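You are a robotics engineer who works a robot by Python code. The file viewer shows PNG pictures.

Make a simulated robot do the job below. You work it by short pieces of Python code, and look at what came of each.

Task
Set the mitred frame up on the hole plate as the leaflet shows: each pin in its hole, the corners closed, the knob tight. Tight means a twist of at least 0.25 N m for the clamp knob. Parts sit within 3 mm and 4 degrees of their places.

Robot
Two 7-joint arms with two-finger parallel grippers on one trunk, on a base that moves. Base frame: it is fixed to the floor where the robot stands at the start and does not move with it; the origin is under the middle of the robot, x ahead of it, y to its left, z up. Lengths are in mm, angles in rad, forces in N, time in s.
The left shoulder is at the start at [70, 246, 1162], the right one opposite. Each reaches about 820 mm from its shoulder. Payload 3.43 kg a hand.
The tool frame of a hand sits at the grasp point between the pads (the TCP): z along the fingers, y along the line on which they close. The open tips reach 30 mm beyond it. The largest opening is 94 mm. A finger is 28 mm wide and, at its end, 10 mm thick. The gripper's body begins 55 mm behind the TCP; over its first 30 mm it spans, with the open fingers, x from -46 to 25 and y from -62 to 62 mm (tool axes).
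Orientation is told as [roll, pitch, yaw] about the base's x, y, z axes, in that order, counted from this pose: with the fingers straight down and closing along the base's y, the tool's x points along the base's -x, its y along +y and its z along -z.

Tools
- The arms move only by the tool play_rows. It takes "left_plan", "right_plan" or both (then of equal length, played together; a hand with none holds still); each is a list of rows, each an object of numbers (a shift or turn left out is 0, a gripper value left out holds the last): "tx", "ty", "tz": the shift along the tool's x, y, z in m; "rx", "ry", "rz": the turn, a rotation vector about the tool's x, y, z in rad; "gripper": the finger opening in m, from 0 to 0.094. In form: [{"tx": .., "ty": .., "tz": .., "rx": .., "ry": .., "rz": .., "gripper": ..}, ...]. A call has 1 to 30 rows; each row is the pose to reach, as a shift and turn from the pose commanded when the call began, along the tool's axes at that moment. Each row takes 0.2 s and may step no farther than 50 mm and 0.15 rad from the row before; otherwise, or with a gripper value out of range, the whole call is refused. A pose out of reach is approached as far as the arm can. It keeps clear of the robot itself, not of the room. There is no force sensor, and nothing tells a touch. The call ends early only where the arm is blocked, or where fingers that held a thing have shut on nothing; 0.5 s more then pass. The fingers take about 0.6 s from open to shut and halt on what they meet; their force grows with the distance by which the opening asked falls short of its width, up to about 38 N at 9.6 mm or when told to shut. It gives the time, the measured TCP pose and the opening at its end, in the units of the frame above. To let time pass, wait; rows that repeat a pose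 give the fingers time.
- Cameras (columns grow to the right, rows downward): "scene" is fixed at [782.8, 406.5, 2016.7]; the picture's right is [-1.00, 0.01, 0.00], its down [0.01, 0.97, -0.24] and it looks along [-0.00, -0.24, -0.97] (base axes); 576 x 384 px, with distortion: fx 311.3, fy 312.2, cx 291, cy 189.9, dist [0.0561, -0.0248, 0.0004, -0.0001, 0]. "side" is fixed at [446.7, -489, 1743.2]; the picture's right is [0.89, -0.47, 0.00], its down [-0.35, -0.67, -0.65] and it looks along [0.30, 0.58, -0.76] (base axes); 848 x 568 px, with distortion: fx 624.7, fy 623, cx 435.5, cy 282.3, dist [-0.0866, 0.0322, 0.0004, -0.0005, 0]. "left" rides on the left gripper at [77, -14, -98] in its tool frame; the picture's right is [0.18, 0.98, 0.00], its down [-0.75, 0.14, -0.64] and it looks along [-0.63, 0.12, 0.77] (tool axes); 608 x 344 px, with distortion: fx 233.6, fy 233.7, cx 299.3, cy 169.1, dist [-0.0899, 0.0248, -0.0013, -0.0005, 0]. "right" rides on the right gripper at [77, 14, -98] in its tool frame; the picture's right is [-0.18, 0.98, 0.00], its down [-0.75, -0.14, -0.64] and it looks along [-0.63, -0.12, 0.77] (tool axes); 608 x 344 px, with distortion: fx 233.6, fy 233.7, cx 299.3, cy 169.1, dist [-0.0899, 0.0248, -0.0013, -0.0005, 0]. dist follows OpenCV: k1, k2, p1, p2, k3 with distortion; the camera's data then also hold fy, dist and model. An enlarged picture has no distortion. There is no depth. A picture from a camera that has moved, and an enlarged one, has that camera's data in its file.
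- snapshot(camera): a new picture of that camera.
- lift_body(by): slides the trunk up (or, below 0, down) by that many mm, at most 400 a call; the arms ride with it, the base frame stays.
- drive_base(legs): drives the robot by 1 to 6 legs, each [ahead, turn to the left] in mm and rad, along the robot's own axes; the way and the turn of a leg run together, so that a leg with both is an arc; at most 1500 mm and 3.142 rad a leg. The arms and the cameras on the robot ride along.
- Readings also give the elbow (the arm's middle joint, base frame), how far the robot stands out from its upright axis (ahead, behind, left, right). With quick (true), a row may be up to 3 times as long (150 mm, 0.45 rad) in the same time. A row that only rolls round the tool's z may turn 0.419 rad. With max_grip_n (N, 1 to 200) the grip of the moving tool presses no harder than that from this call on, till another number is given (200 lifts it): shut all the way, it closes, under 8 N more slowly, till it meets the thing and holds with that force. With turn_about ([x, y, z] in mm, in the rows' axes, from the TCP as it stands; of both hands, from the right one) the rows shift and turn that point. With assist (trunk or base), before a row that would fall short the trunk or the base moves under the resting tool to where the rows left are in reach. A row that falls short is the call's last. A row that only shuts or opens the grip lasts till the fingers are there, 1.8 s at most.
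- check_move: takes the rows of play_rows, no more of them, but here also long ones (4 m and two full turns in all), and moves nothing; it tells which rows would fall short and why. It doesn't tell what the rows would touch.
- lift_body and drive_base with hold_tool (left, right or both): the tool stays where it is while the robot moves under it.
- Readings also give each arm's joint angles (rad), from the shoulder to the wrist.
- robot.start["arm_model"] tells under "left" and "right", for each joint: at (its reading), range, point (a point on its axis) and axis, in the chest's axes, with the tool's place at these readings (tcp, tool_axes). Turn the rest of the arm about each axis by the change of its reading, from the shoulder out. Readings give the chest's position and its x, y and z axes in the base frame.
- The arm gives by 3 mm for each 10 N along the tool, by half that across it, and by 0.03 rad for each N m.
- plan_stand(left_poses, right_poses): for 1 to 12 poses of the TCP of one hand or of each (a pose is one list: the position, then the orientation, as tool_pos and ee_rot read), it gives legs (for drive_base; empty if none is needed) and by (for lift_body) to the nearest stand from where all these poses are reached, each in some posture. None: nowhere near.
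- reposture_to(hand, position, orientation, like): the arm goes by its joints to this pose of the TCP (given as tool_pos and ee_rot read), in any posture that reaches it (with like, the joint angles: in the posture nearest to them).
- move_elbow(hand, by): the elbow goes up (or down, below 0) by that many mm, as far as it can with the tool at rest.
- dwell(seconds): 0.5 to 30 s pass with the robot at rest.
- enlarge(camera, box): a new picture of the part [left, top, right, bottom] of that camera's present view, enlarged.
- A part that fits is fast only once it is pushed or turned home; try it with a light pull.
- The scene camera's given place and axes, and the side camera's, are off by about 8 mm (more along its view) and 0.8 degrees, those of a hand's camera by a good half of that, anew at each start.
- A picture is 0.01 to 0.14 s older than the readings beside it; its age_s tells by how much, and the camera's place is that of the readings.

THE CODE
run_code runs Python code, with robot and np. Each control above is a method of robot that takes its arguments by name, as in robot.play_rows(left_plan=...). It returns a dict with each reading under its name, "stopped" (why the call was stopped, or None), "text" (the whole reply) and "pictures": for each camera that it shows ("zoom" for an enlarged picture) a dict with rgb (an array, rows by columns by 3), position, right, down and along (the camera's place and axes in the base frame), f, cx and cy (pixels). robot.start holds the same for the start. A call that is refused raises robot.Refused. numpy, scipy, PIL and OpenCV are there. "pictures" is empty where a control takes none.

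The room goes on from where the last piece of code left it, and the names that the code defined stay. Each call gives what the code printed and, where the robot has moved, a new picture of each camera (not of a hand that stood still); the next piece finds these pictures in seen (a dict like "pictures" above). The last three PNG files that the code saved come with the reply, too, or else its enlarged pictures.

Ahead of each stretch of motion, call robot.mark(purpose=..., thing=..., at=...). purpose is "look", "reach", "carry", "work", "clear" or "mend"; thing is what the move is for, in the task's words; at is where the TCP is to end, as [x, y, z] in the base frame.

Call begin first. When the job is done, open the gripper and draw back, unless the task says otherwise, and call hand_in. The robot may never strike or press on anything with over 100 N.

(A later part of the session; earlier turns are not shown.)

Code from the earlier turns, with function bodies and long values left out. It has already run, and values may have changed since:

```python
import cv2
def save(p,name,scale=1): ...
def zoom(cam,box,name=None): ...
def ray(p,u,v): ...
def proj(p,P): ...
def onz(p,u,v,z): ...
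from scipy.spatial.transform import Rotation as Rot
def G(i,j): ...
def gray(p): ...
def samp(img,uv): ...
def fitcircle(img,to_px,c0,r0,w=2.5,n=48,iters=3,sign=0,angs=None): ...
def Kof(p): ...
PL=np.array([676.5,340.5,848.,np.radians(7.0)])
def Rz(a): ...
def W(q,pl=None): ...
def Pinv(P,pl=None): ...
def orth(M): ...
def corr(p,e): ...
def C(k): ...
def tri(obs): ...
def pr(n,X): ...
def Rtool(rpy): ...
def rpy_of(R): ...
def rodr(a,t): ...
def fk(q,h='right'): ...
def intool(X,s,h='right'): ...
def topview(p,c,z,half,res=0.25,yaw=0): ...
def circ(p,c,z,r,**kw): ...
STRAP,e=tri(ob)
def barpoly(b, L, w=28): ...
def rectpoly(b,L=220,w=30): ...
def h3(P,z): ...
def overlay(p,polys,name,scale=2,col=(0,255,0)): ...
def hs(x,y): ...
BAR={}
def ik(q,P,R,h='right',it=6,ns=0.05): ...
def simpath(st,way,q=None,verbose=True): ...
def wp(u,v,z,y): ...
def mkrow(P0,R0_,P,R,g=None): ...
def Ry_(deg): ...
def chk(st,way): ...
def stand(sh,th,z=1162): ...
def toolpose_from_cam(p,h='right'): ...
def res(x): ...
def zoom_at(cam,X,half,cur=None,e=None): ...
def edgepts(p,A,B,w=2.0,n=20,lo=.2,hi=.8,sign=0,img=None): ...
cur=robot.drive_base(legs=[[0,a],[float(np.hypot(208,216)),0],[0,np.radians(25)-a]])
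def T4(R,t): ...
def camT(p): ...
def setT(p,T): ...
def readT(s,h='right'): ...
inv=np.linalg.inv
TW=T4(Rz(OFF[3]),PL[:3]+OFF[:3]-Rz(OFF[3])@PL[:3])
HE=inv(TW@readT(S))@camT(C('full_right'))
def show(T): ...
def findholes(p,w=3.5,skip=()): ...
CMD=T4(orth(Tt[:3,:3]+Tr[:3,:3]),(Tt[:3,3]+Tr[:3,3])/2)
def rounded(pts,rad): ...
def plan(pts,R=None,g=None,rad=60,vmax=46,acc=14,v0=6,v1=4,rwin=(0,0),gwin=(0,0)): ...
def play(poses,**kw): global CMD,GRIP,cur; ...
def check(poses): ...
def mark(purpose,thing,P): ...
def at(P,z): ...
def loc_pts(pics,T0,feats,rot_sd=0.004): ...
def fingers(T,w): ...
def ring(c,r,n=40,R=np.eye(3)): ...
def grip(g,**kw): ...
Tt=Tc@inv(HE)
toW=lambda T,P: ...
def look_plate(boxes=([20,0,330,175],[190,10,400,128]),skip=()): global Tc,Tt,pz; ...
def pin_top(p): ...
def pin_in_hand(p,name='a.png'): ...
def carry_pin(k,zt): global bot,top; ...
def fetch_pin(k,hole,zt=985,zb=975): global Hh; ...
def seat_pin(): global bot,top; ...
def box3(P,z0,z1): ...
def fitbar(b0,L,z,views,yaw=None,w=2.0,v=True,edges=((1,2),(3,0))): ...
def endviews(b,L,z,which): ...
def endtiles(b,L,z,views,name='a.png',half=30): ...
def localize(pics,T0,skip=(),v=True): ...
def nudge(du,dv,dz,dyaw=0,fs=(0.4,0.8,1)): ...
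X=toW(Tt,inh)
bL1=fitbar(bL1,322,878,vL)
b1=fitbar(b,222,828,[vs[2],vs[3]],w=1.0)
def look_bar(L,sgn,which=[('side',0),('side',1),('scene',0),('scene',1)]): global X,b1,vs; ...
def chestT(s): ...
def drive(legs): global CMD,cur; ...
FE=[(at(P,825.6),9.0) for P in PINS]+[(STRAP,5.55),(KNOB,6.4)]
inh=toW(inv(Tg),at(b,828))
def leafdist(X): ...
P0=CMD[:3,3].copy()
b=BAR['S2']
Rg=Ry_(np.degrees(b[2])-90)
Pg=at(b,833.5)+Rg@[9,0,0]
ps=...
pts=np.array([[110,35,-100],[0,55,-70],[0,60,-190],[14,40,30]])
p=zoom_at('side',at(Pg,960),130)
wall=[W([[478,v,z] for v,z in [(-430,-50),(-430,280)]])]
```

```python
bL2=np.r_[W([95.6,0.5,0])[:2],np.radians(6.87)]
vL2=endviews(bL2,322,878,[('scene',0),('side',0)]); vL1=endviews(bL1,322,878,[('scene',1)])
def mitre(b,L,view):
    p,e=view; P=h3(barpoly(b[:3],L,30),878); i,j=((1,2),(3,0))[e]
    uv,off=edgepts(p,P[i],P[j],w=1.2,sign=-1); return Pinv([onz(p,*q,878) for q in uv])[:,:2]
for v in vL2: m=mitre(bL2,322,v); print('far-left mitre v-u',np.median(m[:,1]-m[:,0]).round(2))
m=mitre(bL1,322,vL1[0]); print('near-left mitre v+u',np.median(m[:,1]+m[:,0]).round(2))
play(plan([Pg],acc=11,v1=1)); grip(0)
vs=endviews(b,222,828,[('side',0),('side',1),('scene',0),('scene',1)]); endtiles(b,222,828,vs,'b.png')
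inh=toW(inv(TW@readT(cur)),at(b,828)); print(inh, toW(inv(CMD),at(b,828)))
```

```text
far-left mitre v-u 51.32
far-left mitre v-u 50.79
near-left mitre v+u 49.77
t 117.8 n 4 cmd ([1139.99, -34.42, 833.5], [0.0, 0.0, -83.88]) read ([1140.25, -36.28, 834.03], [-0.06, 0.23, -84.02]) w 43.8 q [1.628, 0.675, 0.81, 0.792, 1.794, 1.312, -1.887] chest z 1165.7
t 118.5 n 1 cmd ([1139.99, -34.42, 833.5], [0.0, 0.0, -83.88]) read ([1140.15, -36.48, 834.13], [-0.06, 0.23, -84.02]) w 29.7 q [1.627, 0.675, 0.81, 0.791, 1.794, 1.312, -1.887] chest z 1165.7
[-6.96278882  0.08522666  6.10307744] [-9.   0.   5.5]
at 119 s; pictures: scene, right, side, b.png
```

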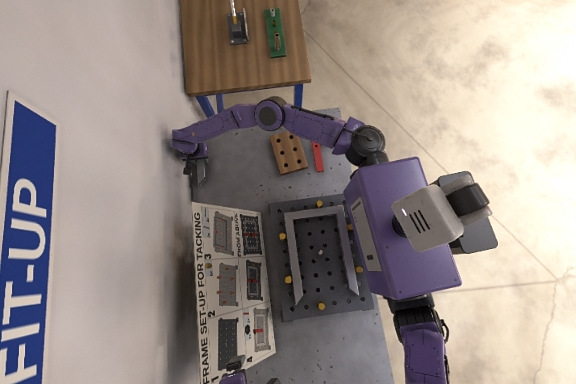

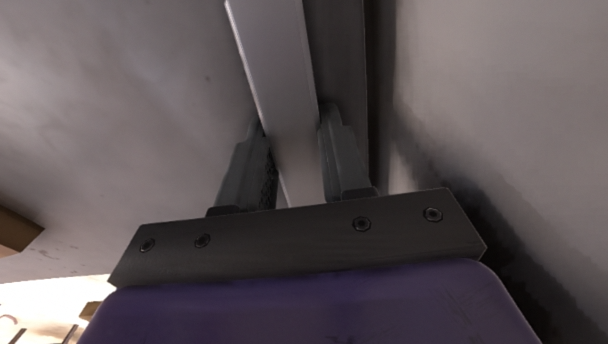

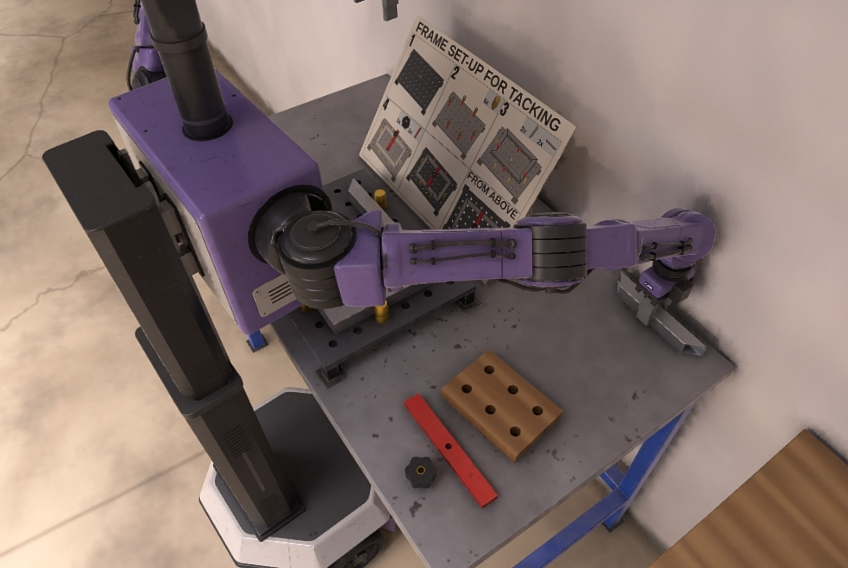

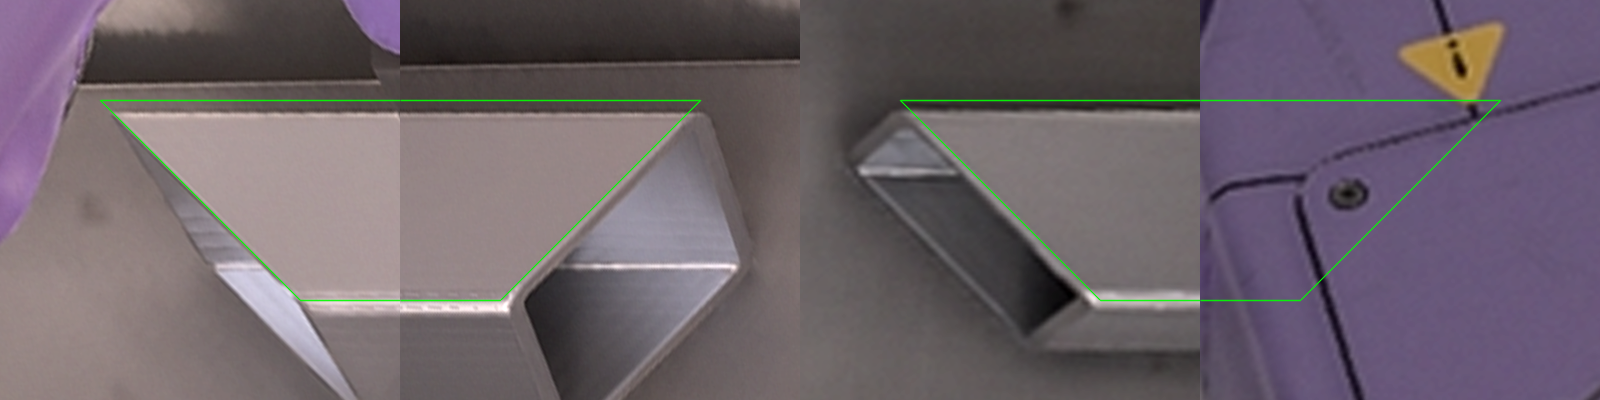

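```python
inh=np.array([-7.8,-0.3,5.9]); P0=CMD[:3,3].copy()
ps=plan([at(P0,880),[1095,-35,955]],rad=[(30,50)],acc=9,v0=3,v1=5)
assert check(ps)
mark('carry','short bar of the frame',W([-8.5,146.5,36])); play(ps)
drive([[-242,0.2]])
Tg=loc_pts([zoom('right',[0,60,280,220])],CMD@HE,FE,0.002)@inv(HE); print(show(Tg))
```

```text
7 rows: every row is in reach
t 121.1 n 7 cmd ([1095.0, -35.0, 955.0], [0.0, 0.0, -83.88]) read ([1092.95, -37.51, 955.63], [-0.06, 0.23, -84.02]) w 29.7 q [2.094, 0.913, 0.686, 1.283, 1.595, 1.48, -1.751] chest z 1165.7
time_s: 123.1
left_tool_pos: [583.6, 668.7, 1192.0]
left_ee_rot: [0.0, 0.003, 0.4]
left_gripper_width: 94.2
left_joint angles: [2.808, 0.309, 0.223, 1.489, 0.134, -1.662, 0.691]
left_elbow: [256.5, 586.2, 1418.5]
right_tool_pos: [910.6, 32.0, 953.8]
right_ee_rot: [-0.002, 0.004, -1.265]
right_gripper_width: 29.7
right_joint angles: [2.093, 0.913, 0.686, 1.281, 1.595, 1.48, -1.751]
right_elbow: [622.9, -118.2, 1239.3]
trunk travel left (down, up): [-745.0, 95.0]
robot x, y, heading: [209.6, 213.0, 0.401]
stands out: [623.0, 272.0, 392.0, 540.0]
chest position: [214.0, 214.3, 1164.9]
chest axes: [[0.9204, 0.391, -0.0028], [-0.391, 0.9204, 0.0007], [0.0029, 0.0004, 1.0]]
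([912.45, 26.46, 953.03], [0.0, 0.0, -72.42]) ([912.45, 26.46, 953.03], [-0.11, 0.23, -72.56])
feats [np.float64(8.92), np.float64(8.89), np.float64(8.84), np.float64(8.9), np.float64(8.89), np.float64(5.57)] [-0.2  0.   0.2 -0.1  0.4 -0.6 -0.   0.5  0.4 -0.1 -0.9  0.1 -0.6 -0.1
 -1.   0.4 -0.9 -0.1]
([911.24, 27.46, 954.03], [-0.08, 0.05, -72.47])
at 123 s; pictures: scene, right, left, side, 386_zoom.png
```

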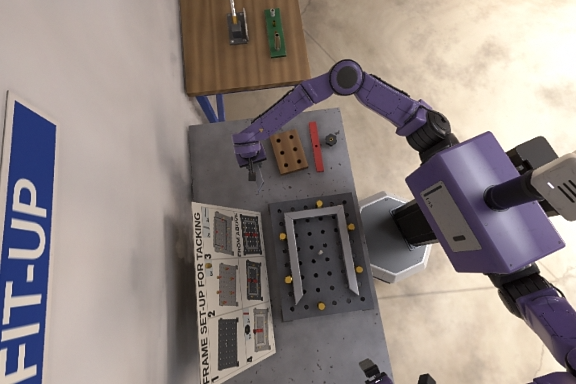

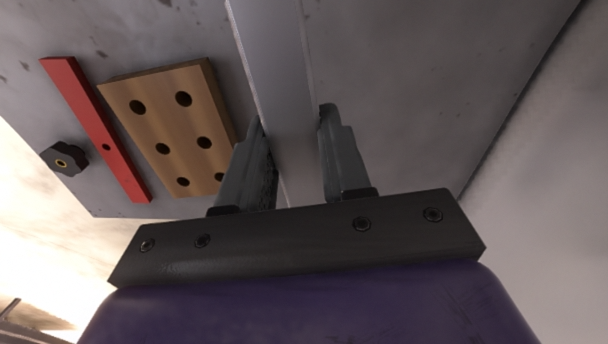

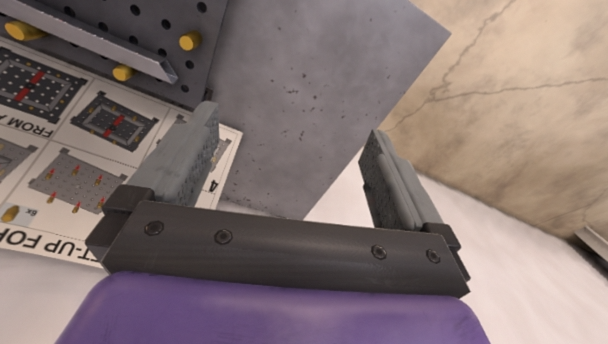

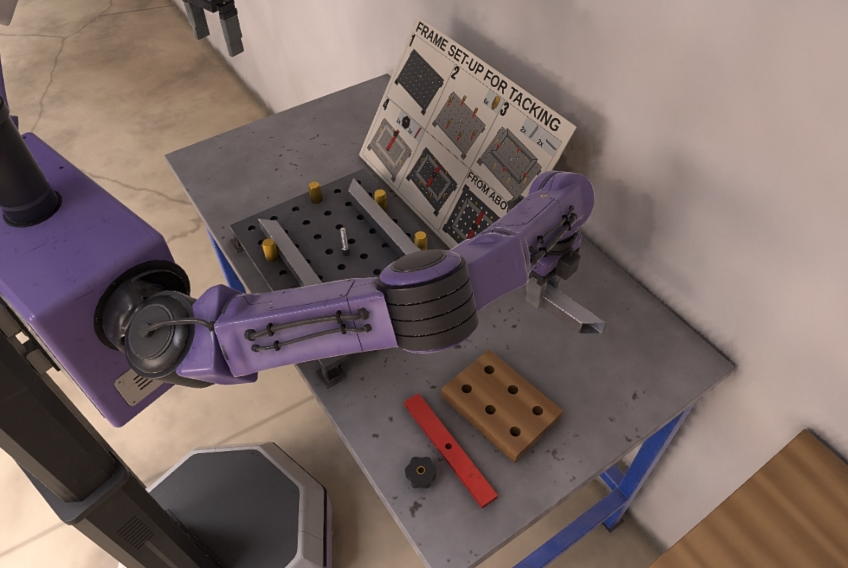

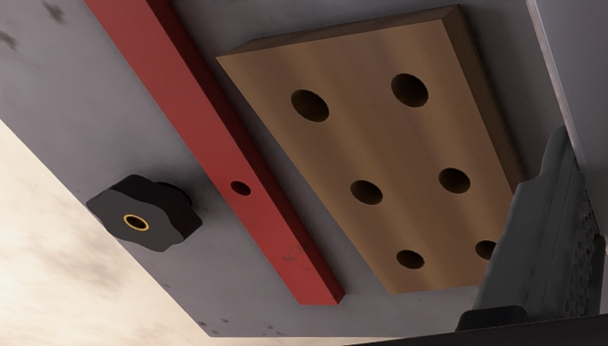

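```python
CMD[:3,3]=(CMD[:3,3]+2*Tg[:3,3])/3
Rp=Ry_(6.9); P0=CMD[:3,3].copy(); Pt=W([-0.7,146,30+35])-Rp@inh
ps=plan([[745,215,976],at(Pt,976),Pt],Rp,rad=[(110,110),(70,35)],acc=8,vmax=40,v0=4,v1=1,rwin=(30,60))
pts=np.array([[x,15,z] for x in np.linspace(-120,104,9) for z in (5,35)]+[[110,35,-100],[0,55,-70],[0,60,-190]])
print('leaflet clearance',min(leafdist(pts@R.T+P) for P,R,_ in ps))
assert check(ps)
mark('carry','short bar of the frame',Pt-[0,0,35]); play(ps)
look_bar(222,1)
```

```text
leaflet clearance 80.04162053992172
19 rows: every row is in reach
t 127.3 n 19 cmd ([650.23, 484.69, 918.9], [0.0, 0.0, 6.9]) read ([649.22, 483.85, 922.13], [0.29, 0.0, 6.68]) w 29.7 q [1.819, -0.089, 1.075, 1.196, 1.611, 1.422, -2.129] chest z 1164.3
holes [4, 0, 5, 0] px med 0.04 max 0.17
seen ([648.77, 484.35, 923.64], [0.37, 0.11, 6.74]) minus cmd [-1.46 -0.34  4.74]
bar by hand [ -2.2  145.86  69.72]
at 127 s; pictures: scene, right, side, a.png
```

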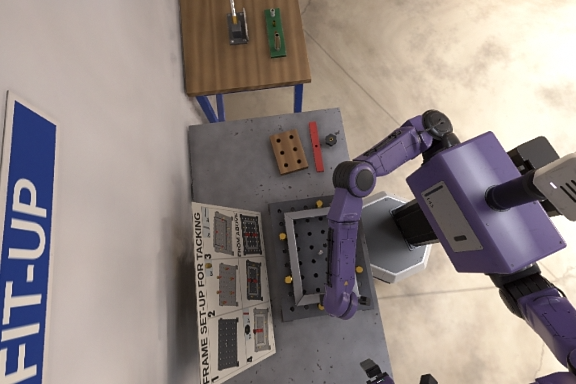

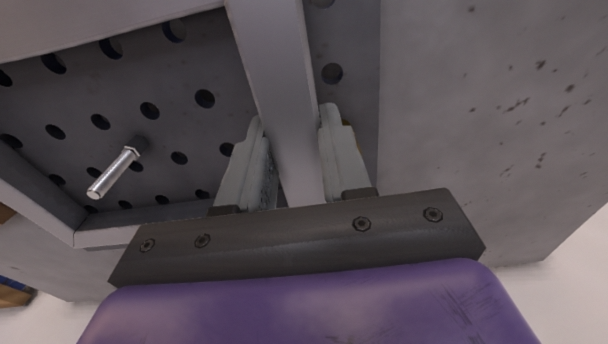

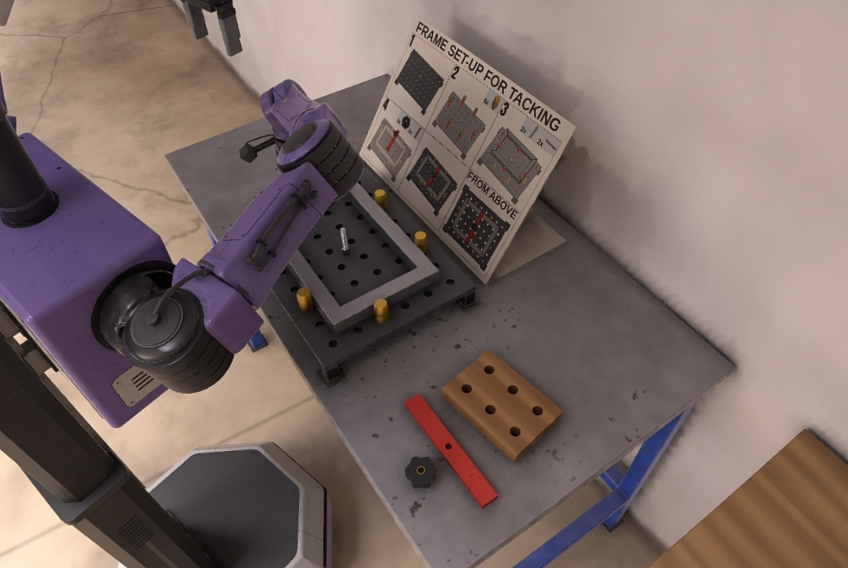

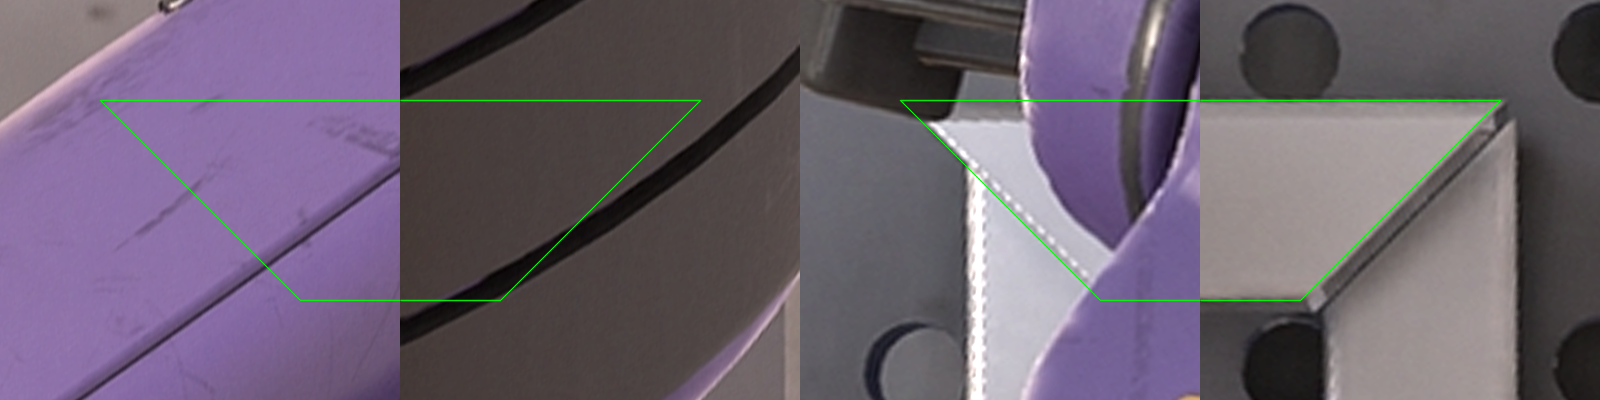

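```python
for (p,e),(lo,hi) in zip(vs[2:],[(.2,.8),(.15,.85)]):
    P=h3(barpoly(b1,222,30),X[2]); i,j=((1,2),(3,0))[e]; uv,off=edgepts(p,P[i],P[j],w=1.6,lo=lo,hi=hi,sign=-1); print(e,off.round(1))
inh[0]=-8.7
nudge(0.4,1.1,-7.0,0.1)
look_bar(222,1,[('scene',0),('scene',1)])
pl1=zoom('left',[120,5,240,105]); save(np.clip(pl1['rgb']*1.4,0,255).astype(np.uint8),'b.png',2)
```

```text
0 [-0.5 -0.5 -0.5 -0.5 -0.5  1.   0.6 -0.9 -0.7 -0.9 -0.7 -0.9 -0.8 -0.8
 -0.8 -0.7 -0.9 -0.7 -0.9 -0.7]
1 [0.7 0.7 0.7 0.7 0.6 0.7 0.6 0.7 0.7 0.6 0.7 0.6 0.6 0.6 0.5 0.6 0.6 0.7
 0.6 0.5]
t 128.2 n 3 cmd ([650.5, 485.83, 911.9], [0.0, 0.0, 7.0]) read ([649.73, 485.55, 917.03], [0.29, 0.0, 6.68]) w 29.7 q [1.803, -0.099, 1.072, 1.178, 1.607, 1.414, -2.128] chest z 1164.3
holes [4, 0, 6, 0] px med 0.03 max 0.18
seen ([648.47, 486.41, 916.7], [0.38, 0.08, 6.75]) minus cmd [-2.03  0.59  4.8 ]
bar by hand [ -1.35 147.94  62.79]
at 128 s; pictures: scene, right, side, a.png, b.png
```

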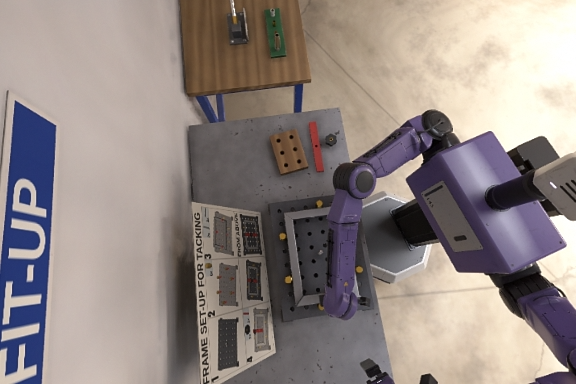

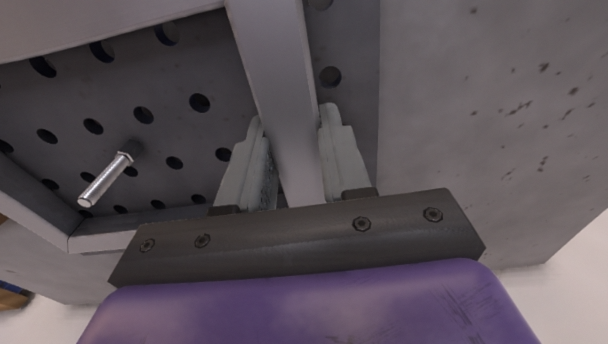

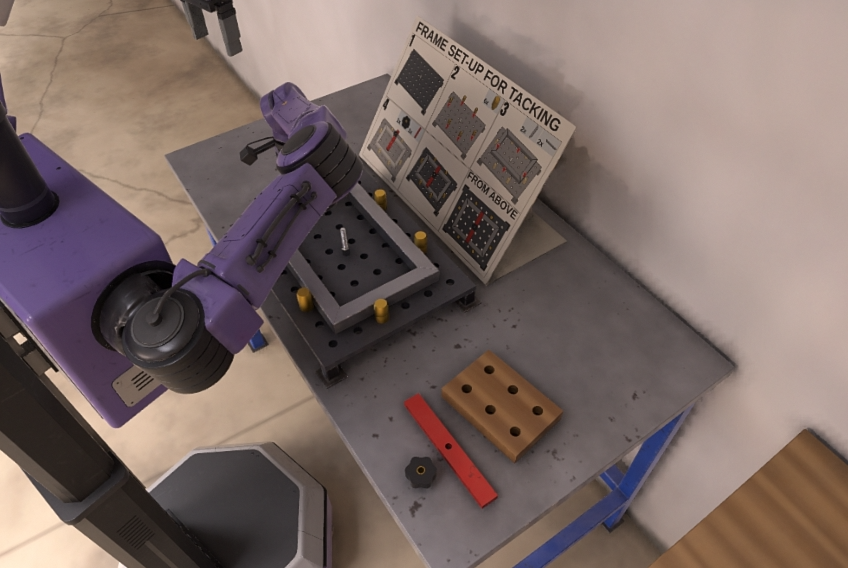

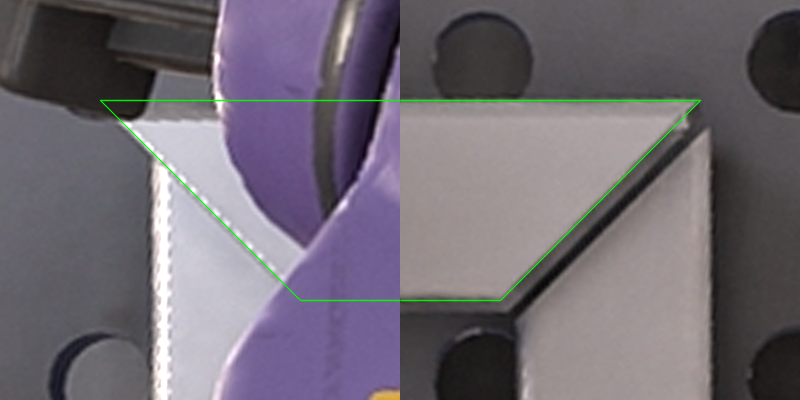

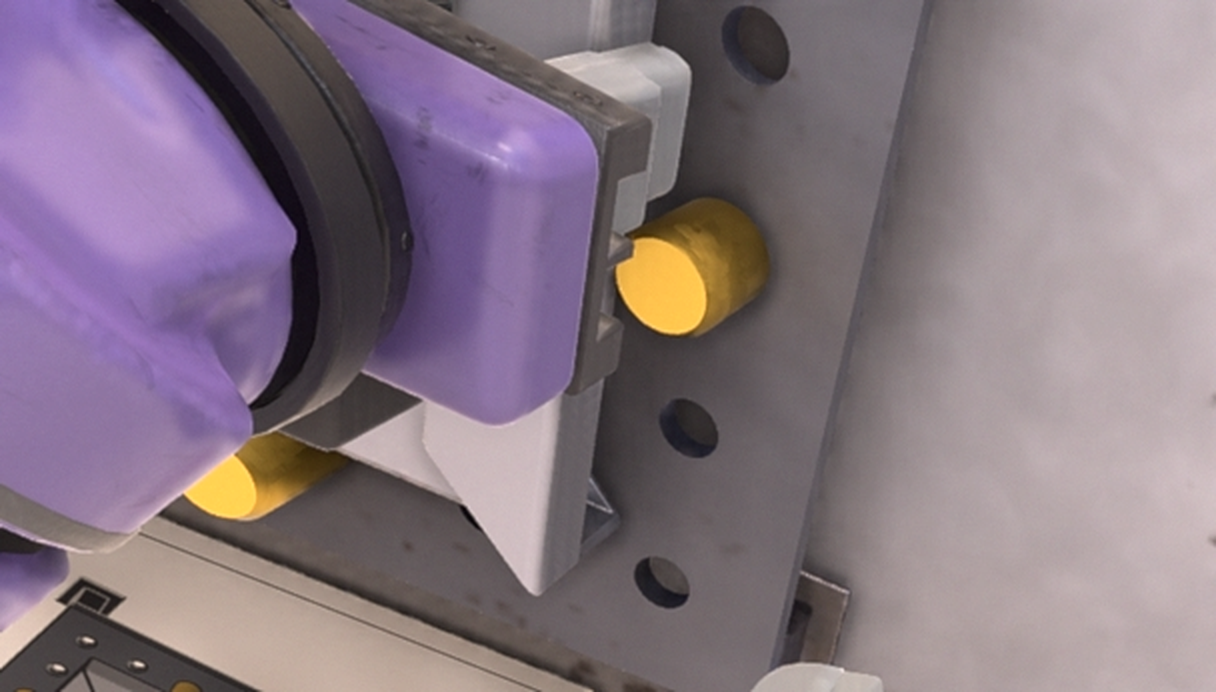

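```python
nudge(0.3,-0.1,-7.5,0.05,fs=(0.45,1))
look_bar(222,1,[('scene',0),('scene',1)])
q=Pinv(X)
if q[2]<56.3 and 146.8<q[1]<148.5:
    nudge(0,-0.2,31.3-q[2],0,fs=(0.25,0.55,0.85,1))
    look_bar(222,1,[('scene',0),('scene',1)])
```

```text
t 129.4 n 2 cmd ([650.81, 485.77, 904.4], [0.0, 0.0, 7.05]) read ([649.92, 483.75, 907.73], [0.29, 0.0, 6.56]) w 29.7 q [1.789, -0.098, 1.066, 1.182, 1.602, 1.4, -2.117] chest z 1164.3
holes [4, 0, 5, 0] px med 0.05 max 0.14
seen ([648.47, 485.28, 909.23], [0.43, 0.12, 6.62]) minus cmd [-2.33 -0.48  4.83]
bar by hand [ -1.49 146.81  55.31]
t 130.6 n 4 cmd ([650.83, 485.57, 880.39], [0.0, 0.0, 7.05]) read ([648.72, 485.35, 885.03], [0.23, 0.11, 6.68]) w 29.7 q [1.74, -0.113, 1.047, 1.152, 1.588, 1.368, -2.112] chest z 1164.3
holes [3, 0, 5, 0] px med 0.05 max 0.10
seen ([648.68, 485.66, 885.23], [0.33, 0.21, 6.74]) minus cmd [-2.15  0.1   4.84]
bar by hand [ -1.24 147.17  31.3 ]
at 131 s; pictures: scene, right, side, a.png
```

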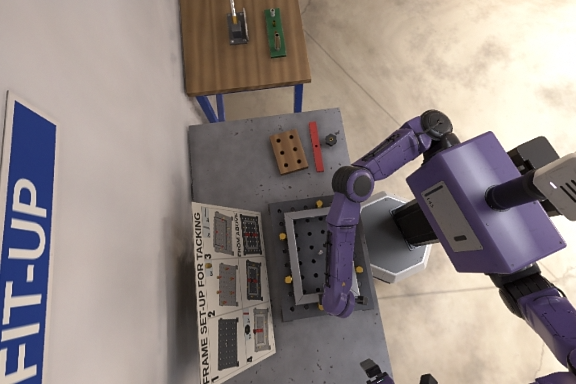

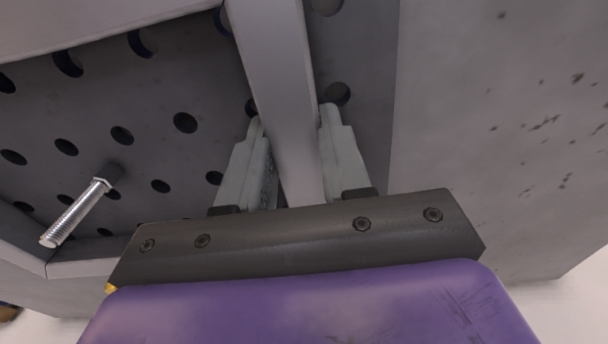

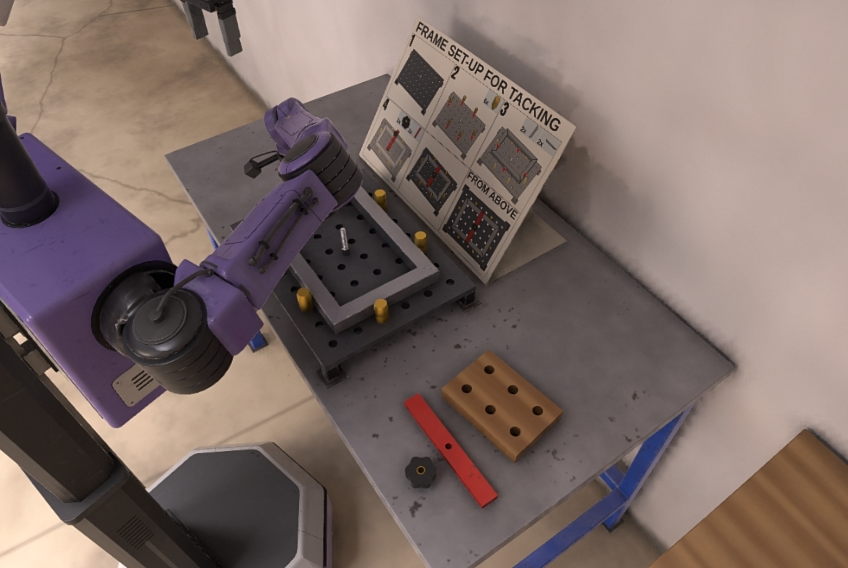

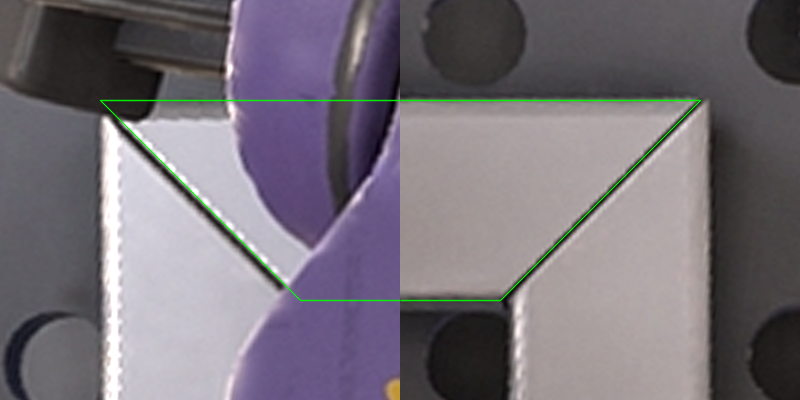

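```python
def corner_tiles(cam,name='a.png',half=32):
    row=[];out={}
    for su,sv in [(1,1),(1,-1),(-1,1),(-1,-1)]:
        c=W([su*96,sv*146,30]); p=zoom_at(cam,c,{'side':70,'scene':48}[cam]); out[su,sv]=p
        t=np.clip(topview(p,c,878,half,0.15,PL[3])*1.3,0,255).astype(np.uint8)
        for d in (15,-15): cv2.circle(t,(int(round((half-sv*d)/.15)),int(round((half-su*d)/.15))),2,(0,255,0),-1)
        row.append(t)
    save(np.vstack([np.hstack(row[:2]),np.hstack(row[2:])]),name); return out
mark('work','short bar of the frame',W([-9,146,36]))
nudge(0,-0.7,-1.8,0.1,fs=(0.65,1))
look_bar(222,1,[('scene',0),('scene',1)])
corner_tiles('scene','b.png');
```

```text
t 131.2 n 2 cmd ([650.92, 484.87, 878.59], [0.0, 0.0, 7.15]) read ([649.42, 483.85, 885.13], [0.23, 0.23, 6.62]) w 29.7 q [1.74, -0.108, 1.049, 1.159, 1.587, 1.365, -2.107] chest z 1164.4
holes [2, 0, 5, 0] px med 0.03 max 0.18
seen ([648.36, 484.69, 885.05], [0.37, 0.28, 6.64]) minus cmd [-2.56 -0.18  6.46]
bar by hand [ -1.69 146.23  31.11]
at 131 s; pictures: scene, side, a.png, b.png
```

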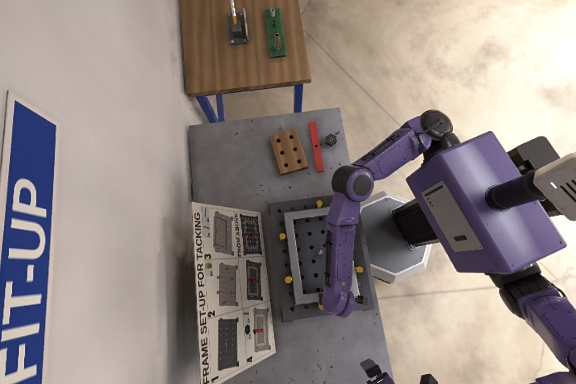

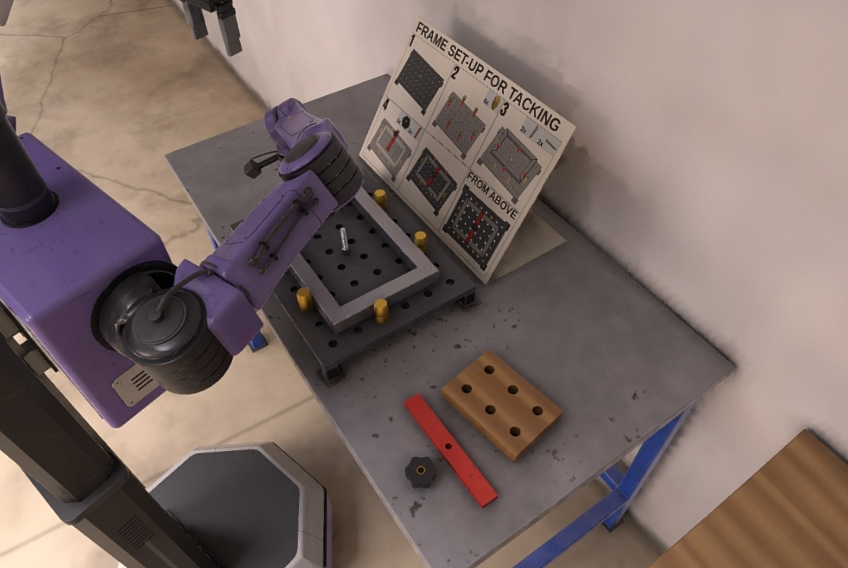

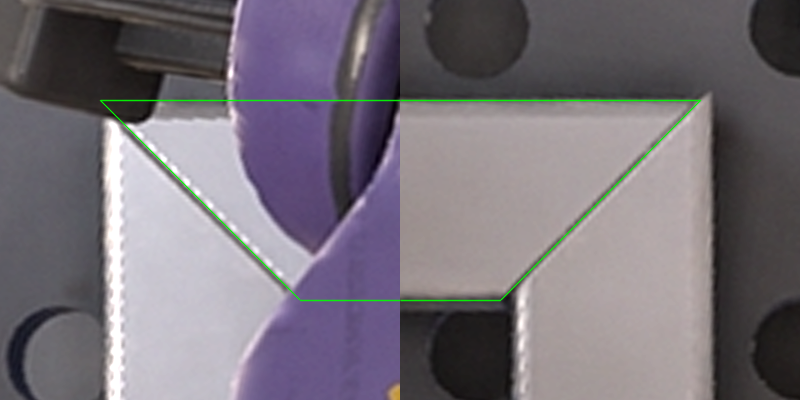

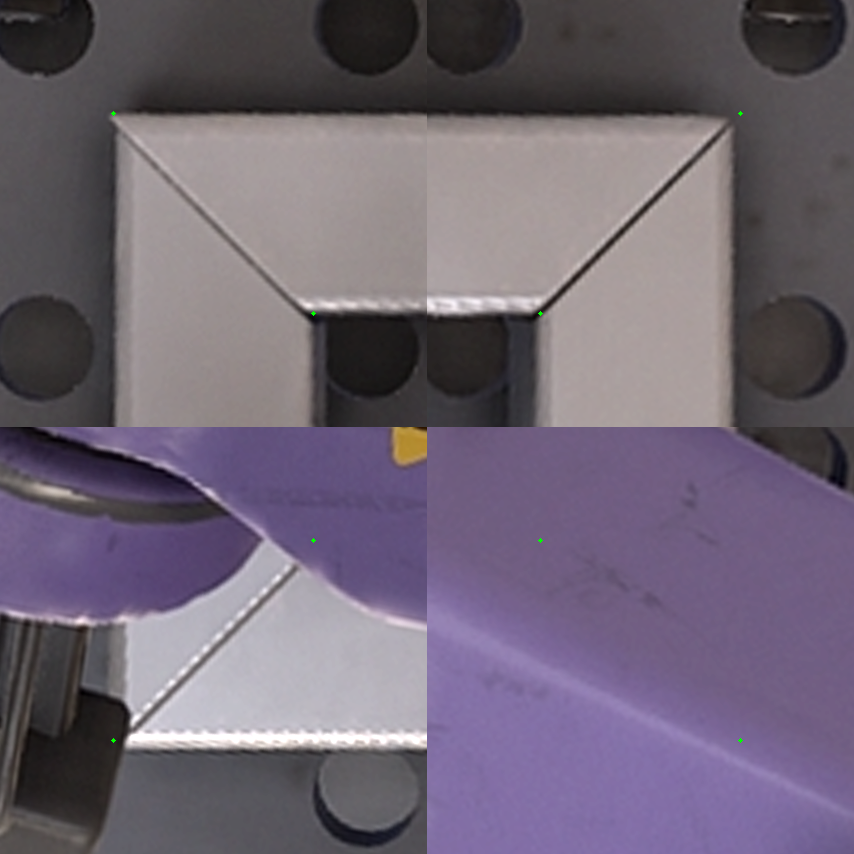

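```python
CMD[:3,3]+=[-1.7,0,4.6]; CMD[:3,:3]=Rot.from_euler('xyz',[0.15,0.1,-0.25],degrees=True).as_matrix()@CMD[:3,:3]
P0=CMD[:3,3].copy(); Rg=Ry_(6.96-90); Pg=at(STRAP,830.5)+Rg@[0,0.5,0]
mark('clear','short bar of the frame',at(P0,940)); grip(41)
ps=plan([at(P0,975),[725,180,972],at(Pg,940),at(Pg,868)],Rg,rad=[(45,70),(120,120),(90,45)],acc=11,v1=1,rwin=(55,40))
assert check(ps+[(Pg,Rg,None)])
mark('reach','clamp strap',Pg); play(ps)
pz=[zoom('right',[170,50,400,180]),zoom('right',[340,0,608,160])]
Tg=loc_pts(pz,TW@readT(cur)@HE,FE,0.002)@inv(HE); print(show(Tg))
corner_tiles('scene','a.png');corner_tiles('side','b.png');
```

```text
t 131.8 n 1 cmd ([649.22, 484.87, 883.19], [0.16, 0.08, 6.9]) read ([649.52, 484.55, 882.53], [0.29, 0.17, 7.02]) w 40.7 q [1.735, -0.112, 1.047, 1.154, 1.587, 1.365, -2.115] chest z 1164.3
21 rows: every row is in reach
t 136.4 n 20 cmd ([670.25, -95.0, 868.0], [0.0, 0.0, -83.04]) read ([673.46, -96.09, 864.73], [-0.11, 0.06, -83.05]) w 40.7 q [2.356, 2.234, 0.691, 2.21, 0.389, 2.068, -1.834] chest z 1165.8
feats [np.float64(5.64), np.float64(8.95), np.float64(8.94), np.float64(8.93)] [-0.2 -0.  -0.2  0.   0.2  0.2  0.1 -0.3 -0.7 -0.3 -1.1  0.2  0.  -0.1]
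([672.5, -94.55, 865.59], [-0.11, 0.08, -83.04])
at 136 s; pictures: scene, right, side, a.png, b.png
```

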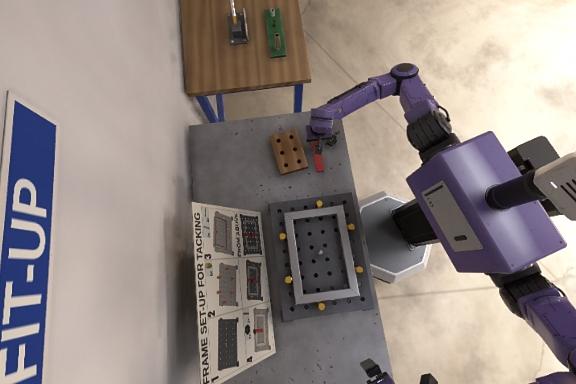

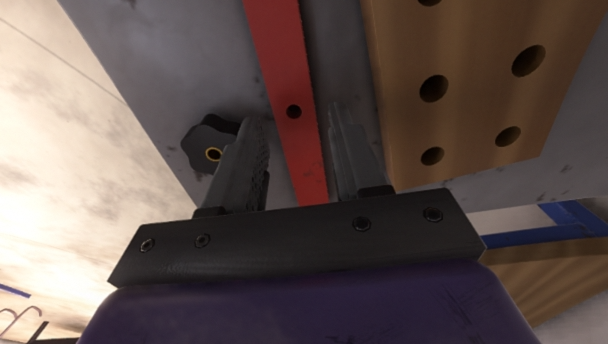

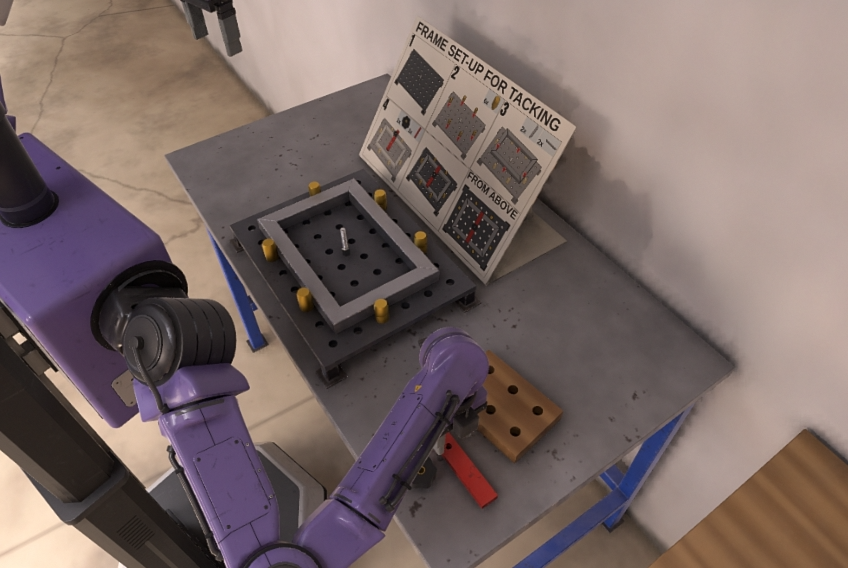

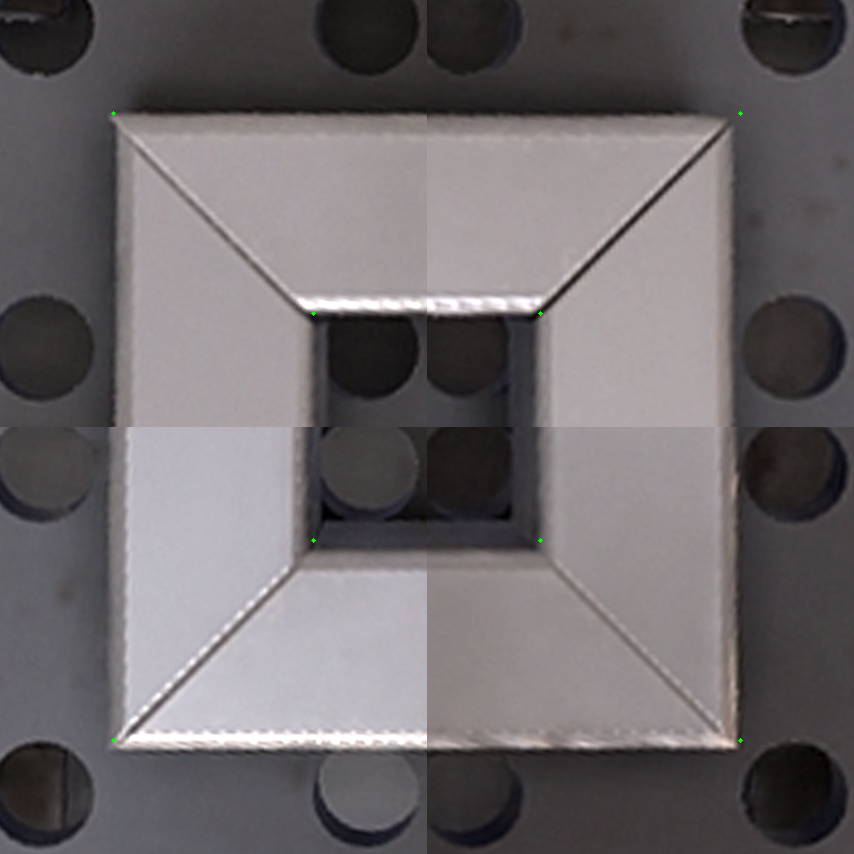

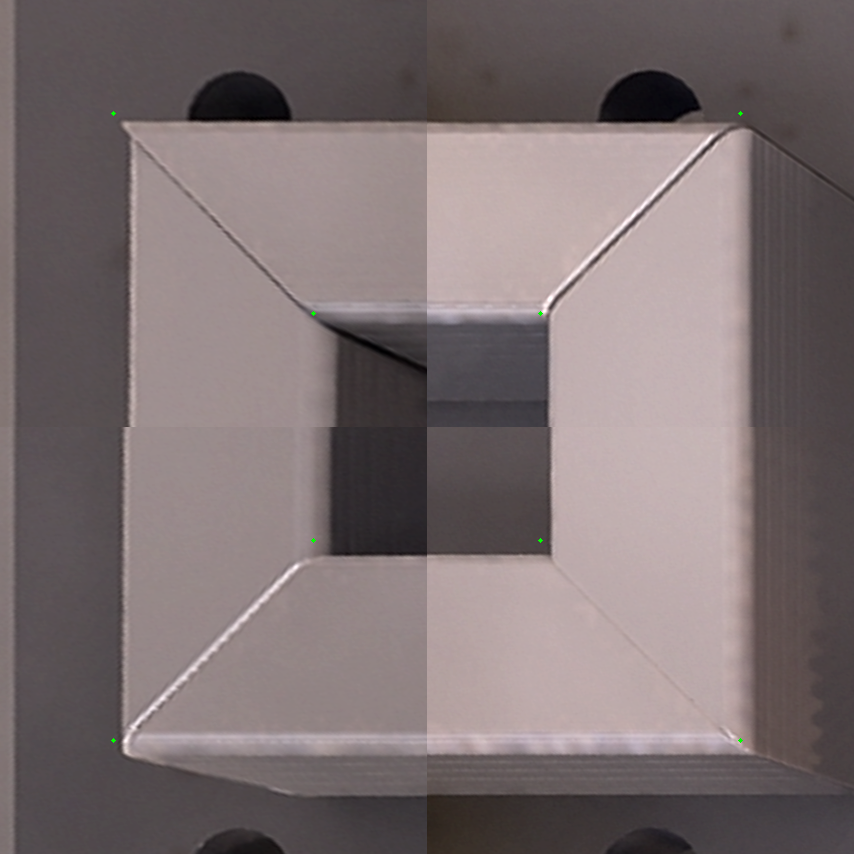

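```python
print(cur['right_elbow'])
CMD[:3,3]+=[1.6,0.3,-2.4]
play(plan([Pg],acc=9,v1=1)); grip(0)
def hole_in_hand(z0,r0,name='a.png',box=[235,80,355,190]):
    p=zoom('right',box); q=setT(p,HE); best=[]
    for x0 in (-6,-4,-2,0,2,4,6):
        c,r,e,_=circ(q,[x0,0],z0,r0,w=1.3); best.append((e+max(0,abs(r-r0)-0.3),c,r))
    e,c,r=min(best,key=lambda b:b[0]); print('hole',c.round(2),'r',round(r,3),'e',round(e,2))
    if name: overlay(dict(q,rgb=np.clip(p['rgb']*1.5,0,255).astype(np.uint8)),[ring(np.r_[c,z0],r)],name,2)
    return np.r_[c,z0],r,e
Tg=loc_pts([zoom('right',[350,0,608,190])],TW@readT(cur)@HE,FE[:6],0.002)@inv(HE); print(show(Tg))
sh,rs,e=hole_in_hand(Tg[2,3]-810,5.55)
STUD=W([0,0,0]); Rp=Ry_(7); P0=CMD[:3,3].copy(); Pt=at(STUD,915.3+12+7)-Rp@sh
ps=plan([at(P0,950),[722,130,985],at(Pt,985),Pt],Rp,rad=[(75,70),(100,100),(60,22)],acc=8,vmax=38,v0=3,v1=1,rwin=(90,45))
pts=np.array([[x,y,33] for x in np.linspace(-110,110,9) for y in (-15,15)])
print([(np.round(P).tolist(),round(np.degrees(rpy_of(R)[2]))) for P,R,_ in ps])
assert e<0.2 and 28<cur['right_gripper_width']<31 and abs(sh[0])<5 and check(ps)
mark('carry','clamp strap',Pt-[0,0,44]); play(ps)
look_plate(); sh,r2,e=hole_in_hand(sh[2],5.55); print('hole from stud',Pinv(toW(Tt,sh)).round(2))
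```

```text
[374.0, -247.5, 1033.1]
t 137.6 n 4 cmd ([670.25, -95.0, 830.5], [0.0, 0.0, -83.04]) read ([670.96, -97.99, 831.03], [-0.11, 0.06, -82.93]) w 40.7 q [2.368, 2.269, 0.602, 2.169, 0.37, 1.969, -1.805] chest z 1165.8
t 138.2 n 1 cmd ([670.25, -95.0, 830.5], [0.0, 0.0, -83.04]) read ([671.26, -97.99, 831.03], [-0.23, 0.06, -82.93]) w 29.6 q [2.368, 2.267, 0.6, 2.168, 0.37, 1.97, -1.806] chest z 1165.8
feats [np.float64(8.91), np.float64(8.88)] [-0.2 -0.4  0.2  0.3 -0.7 -0.8 -0.8  0.   0.2  0.1]
([670.32, -96.26, 831.21], [-0.21, 0.06, -82.93])
hole [ 0.97 -0.17] r 5.658 e 0.16
[([670.0, -95.0, 837.0], -83), ([670.0, -95.0, 852.0], -83), ([670.0, -95.0, 875.0], -83), ([671.0, -91.0, 906.0], -83), ([675.0, -74.0, 938.0], -78), ([682.0, -42.0, 957.0], -70), ([691.0, -6.0, 964.0], -62), ([699.0, 31.0, 970.0], -54), ([706.0, 68.0, 975.0], -46), ([710.0, 105.0, 979.0], -38), ([711.0, 143.0, 982.0], -30), ([709.0, 181.0, 984.0], -22), ([703.0, 218.0, 985.0], -14), ([696.0, 255.0, 985.0], -6), ([688.0, 291.0, 985.0], 2), ([682.0, 319.0, 982.0], 7), ([678.0, 337.0, 973.0], 7), ([677.0, 341.0, 961.0], 7), ([677.0, 341.0, 956.0], 7)]
19 rows: every row is in reach
t 142.6 n 19 cmd ([677.45, 340.78, 955.51], [0.0, 0.0, 7.0]) read ([677.21, 338.51, 956.83], [-0.06, 0.0, 6.85]) w 29.7 q [2.021, 0.398, 1.016, 1.751, 1.553, 1.375, -2.093] chest z 1163.4
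holes [2, 4, 1, 1] px med 0.04 max 0.23
seen ([675.57, 338.56, 956.83], [0.0, -0.03, 6.84]) minus cmd [-1.88 -2.22  1.31]
hole [ 1.19 -0.15] r 5.662 e 0.18
hole from stud [-2.33 -1.96 87.61]
at 143 s; pictures: scene, right, side, a.png
```

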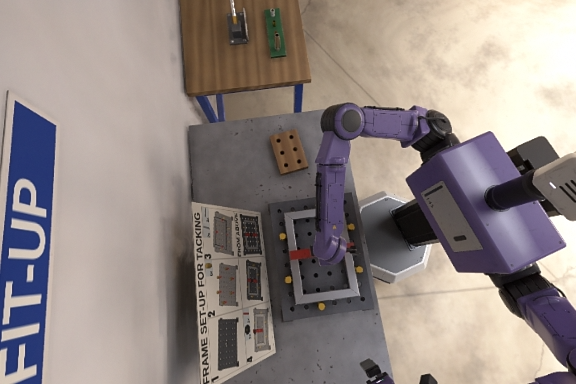

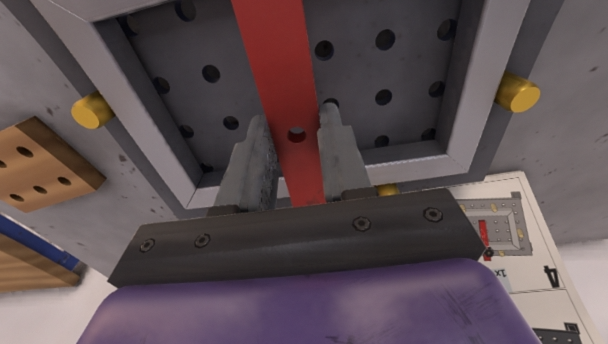

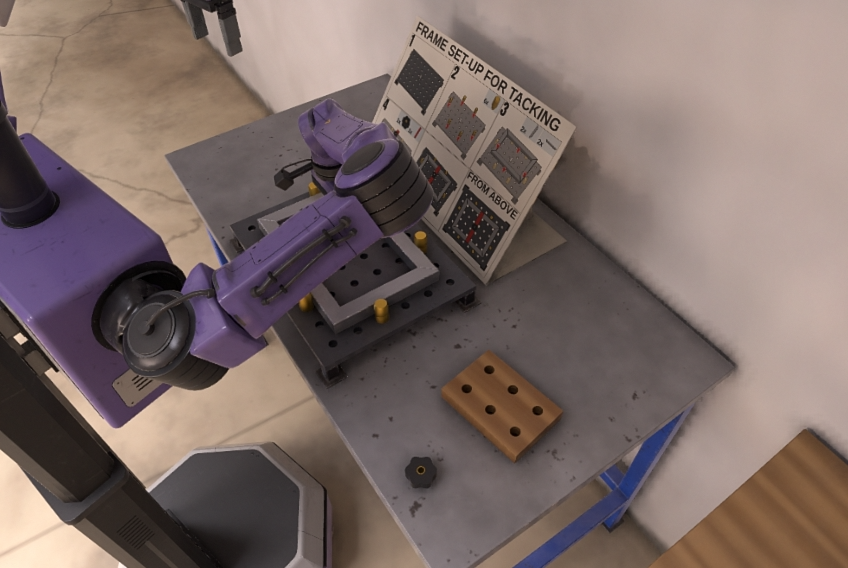

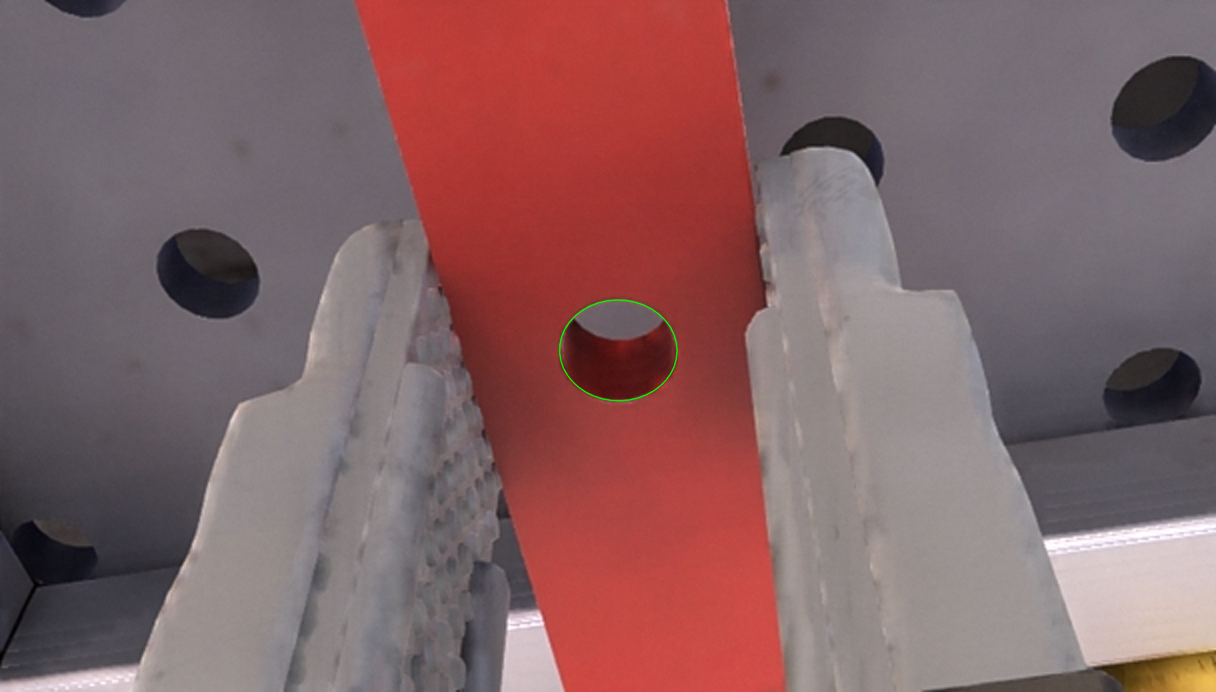

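```python
p=setT(zoom('right',[200,0,380,130]),HE); im=p['rgb'].astype(np.float32)
_,o1=edgepts(p,[20,15,sh[2]],[70,15,sh[2]],img=im); _,o2=edgepts(p,[70,-15,sh[2]],[20,-15,sh[2]],img=im)
print('width',(30-o1-o2[::-1]).round(2))
nudge(1.8,1.5,-6.3,0.1)
look_plate(); sh,r2,e=hole_in_hand(sh[2],5.55); print('hole from stud',Pinv(toW(Tt,sh)).round(2))
```

```text
width [29.94 29.93 29.91 29.93 29.92 29.86 29.92 29.92 29.99 29.91 32.03 29.9
 29.87 29.85 29.93 29.89 29.86 29.83 29.88 29.83]
t 143.4 n 3 cmd ([679.05, 342.49, 949.21], [0.0, 0.0, 7.1]) read ([678.01, 339.6, 949.63], [-0.23, 0.0, 7.25]) w 29.7 q [2.007, 0.389, 1.014, 1.737, 1.55, 1.368, -2.1] chest z 1163.4
holes [2, 4, 1, 1] px med 0.05 max 0.12
seen ([677.18, 340.34, 951.18], [-0.05, 0.03, 7.3]) minus cmd [-1.87 -2.15  1.97]
hole [ 1.11 -0.15] r 5.62 e 0.27
hole from stud [-0.46 -0.42 81.97]
at 143 s; pictures: scene, right, side, a.png
```

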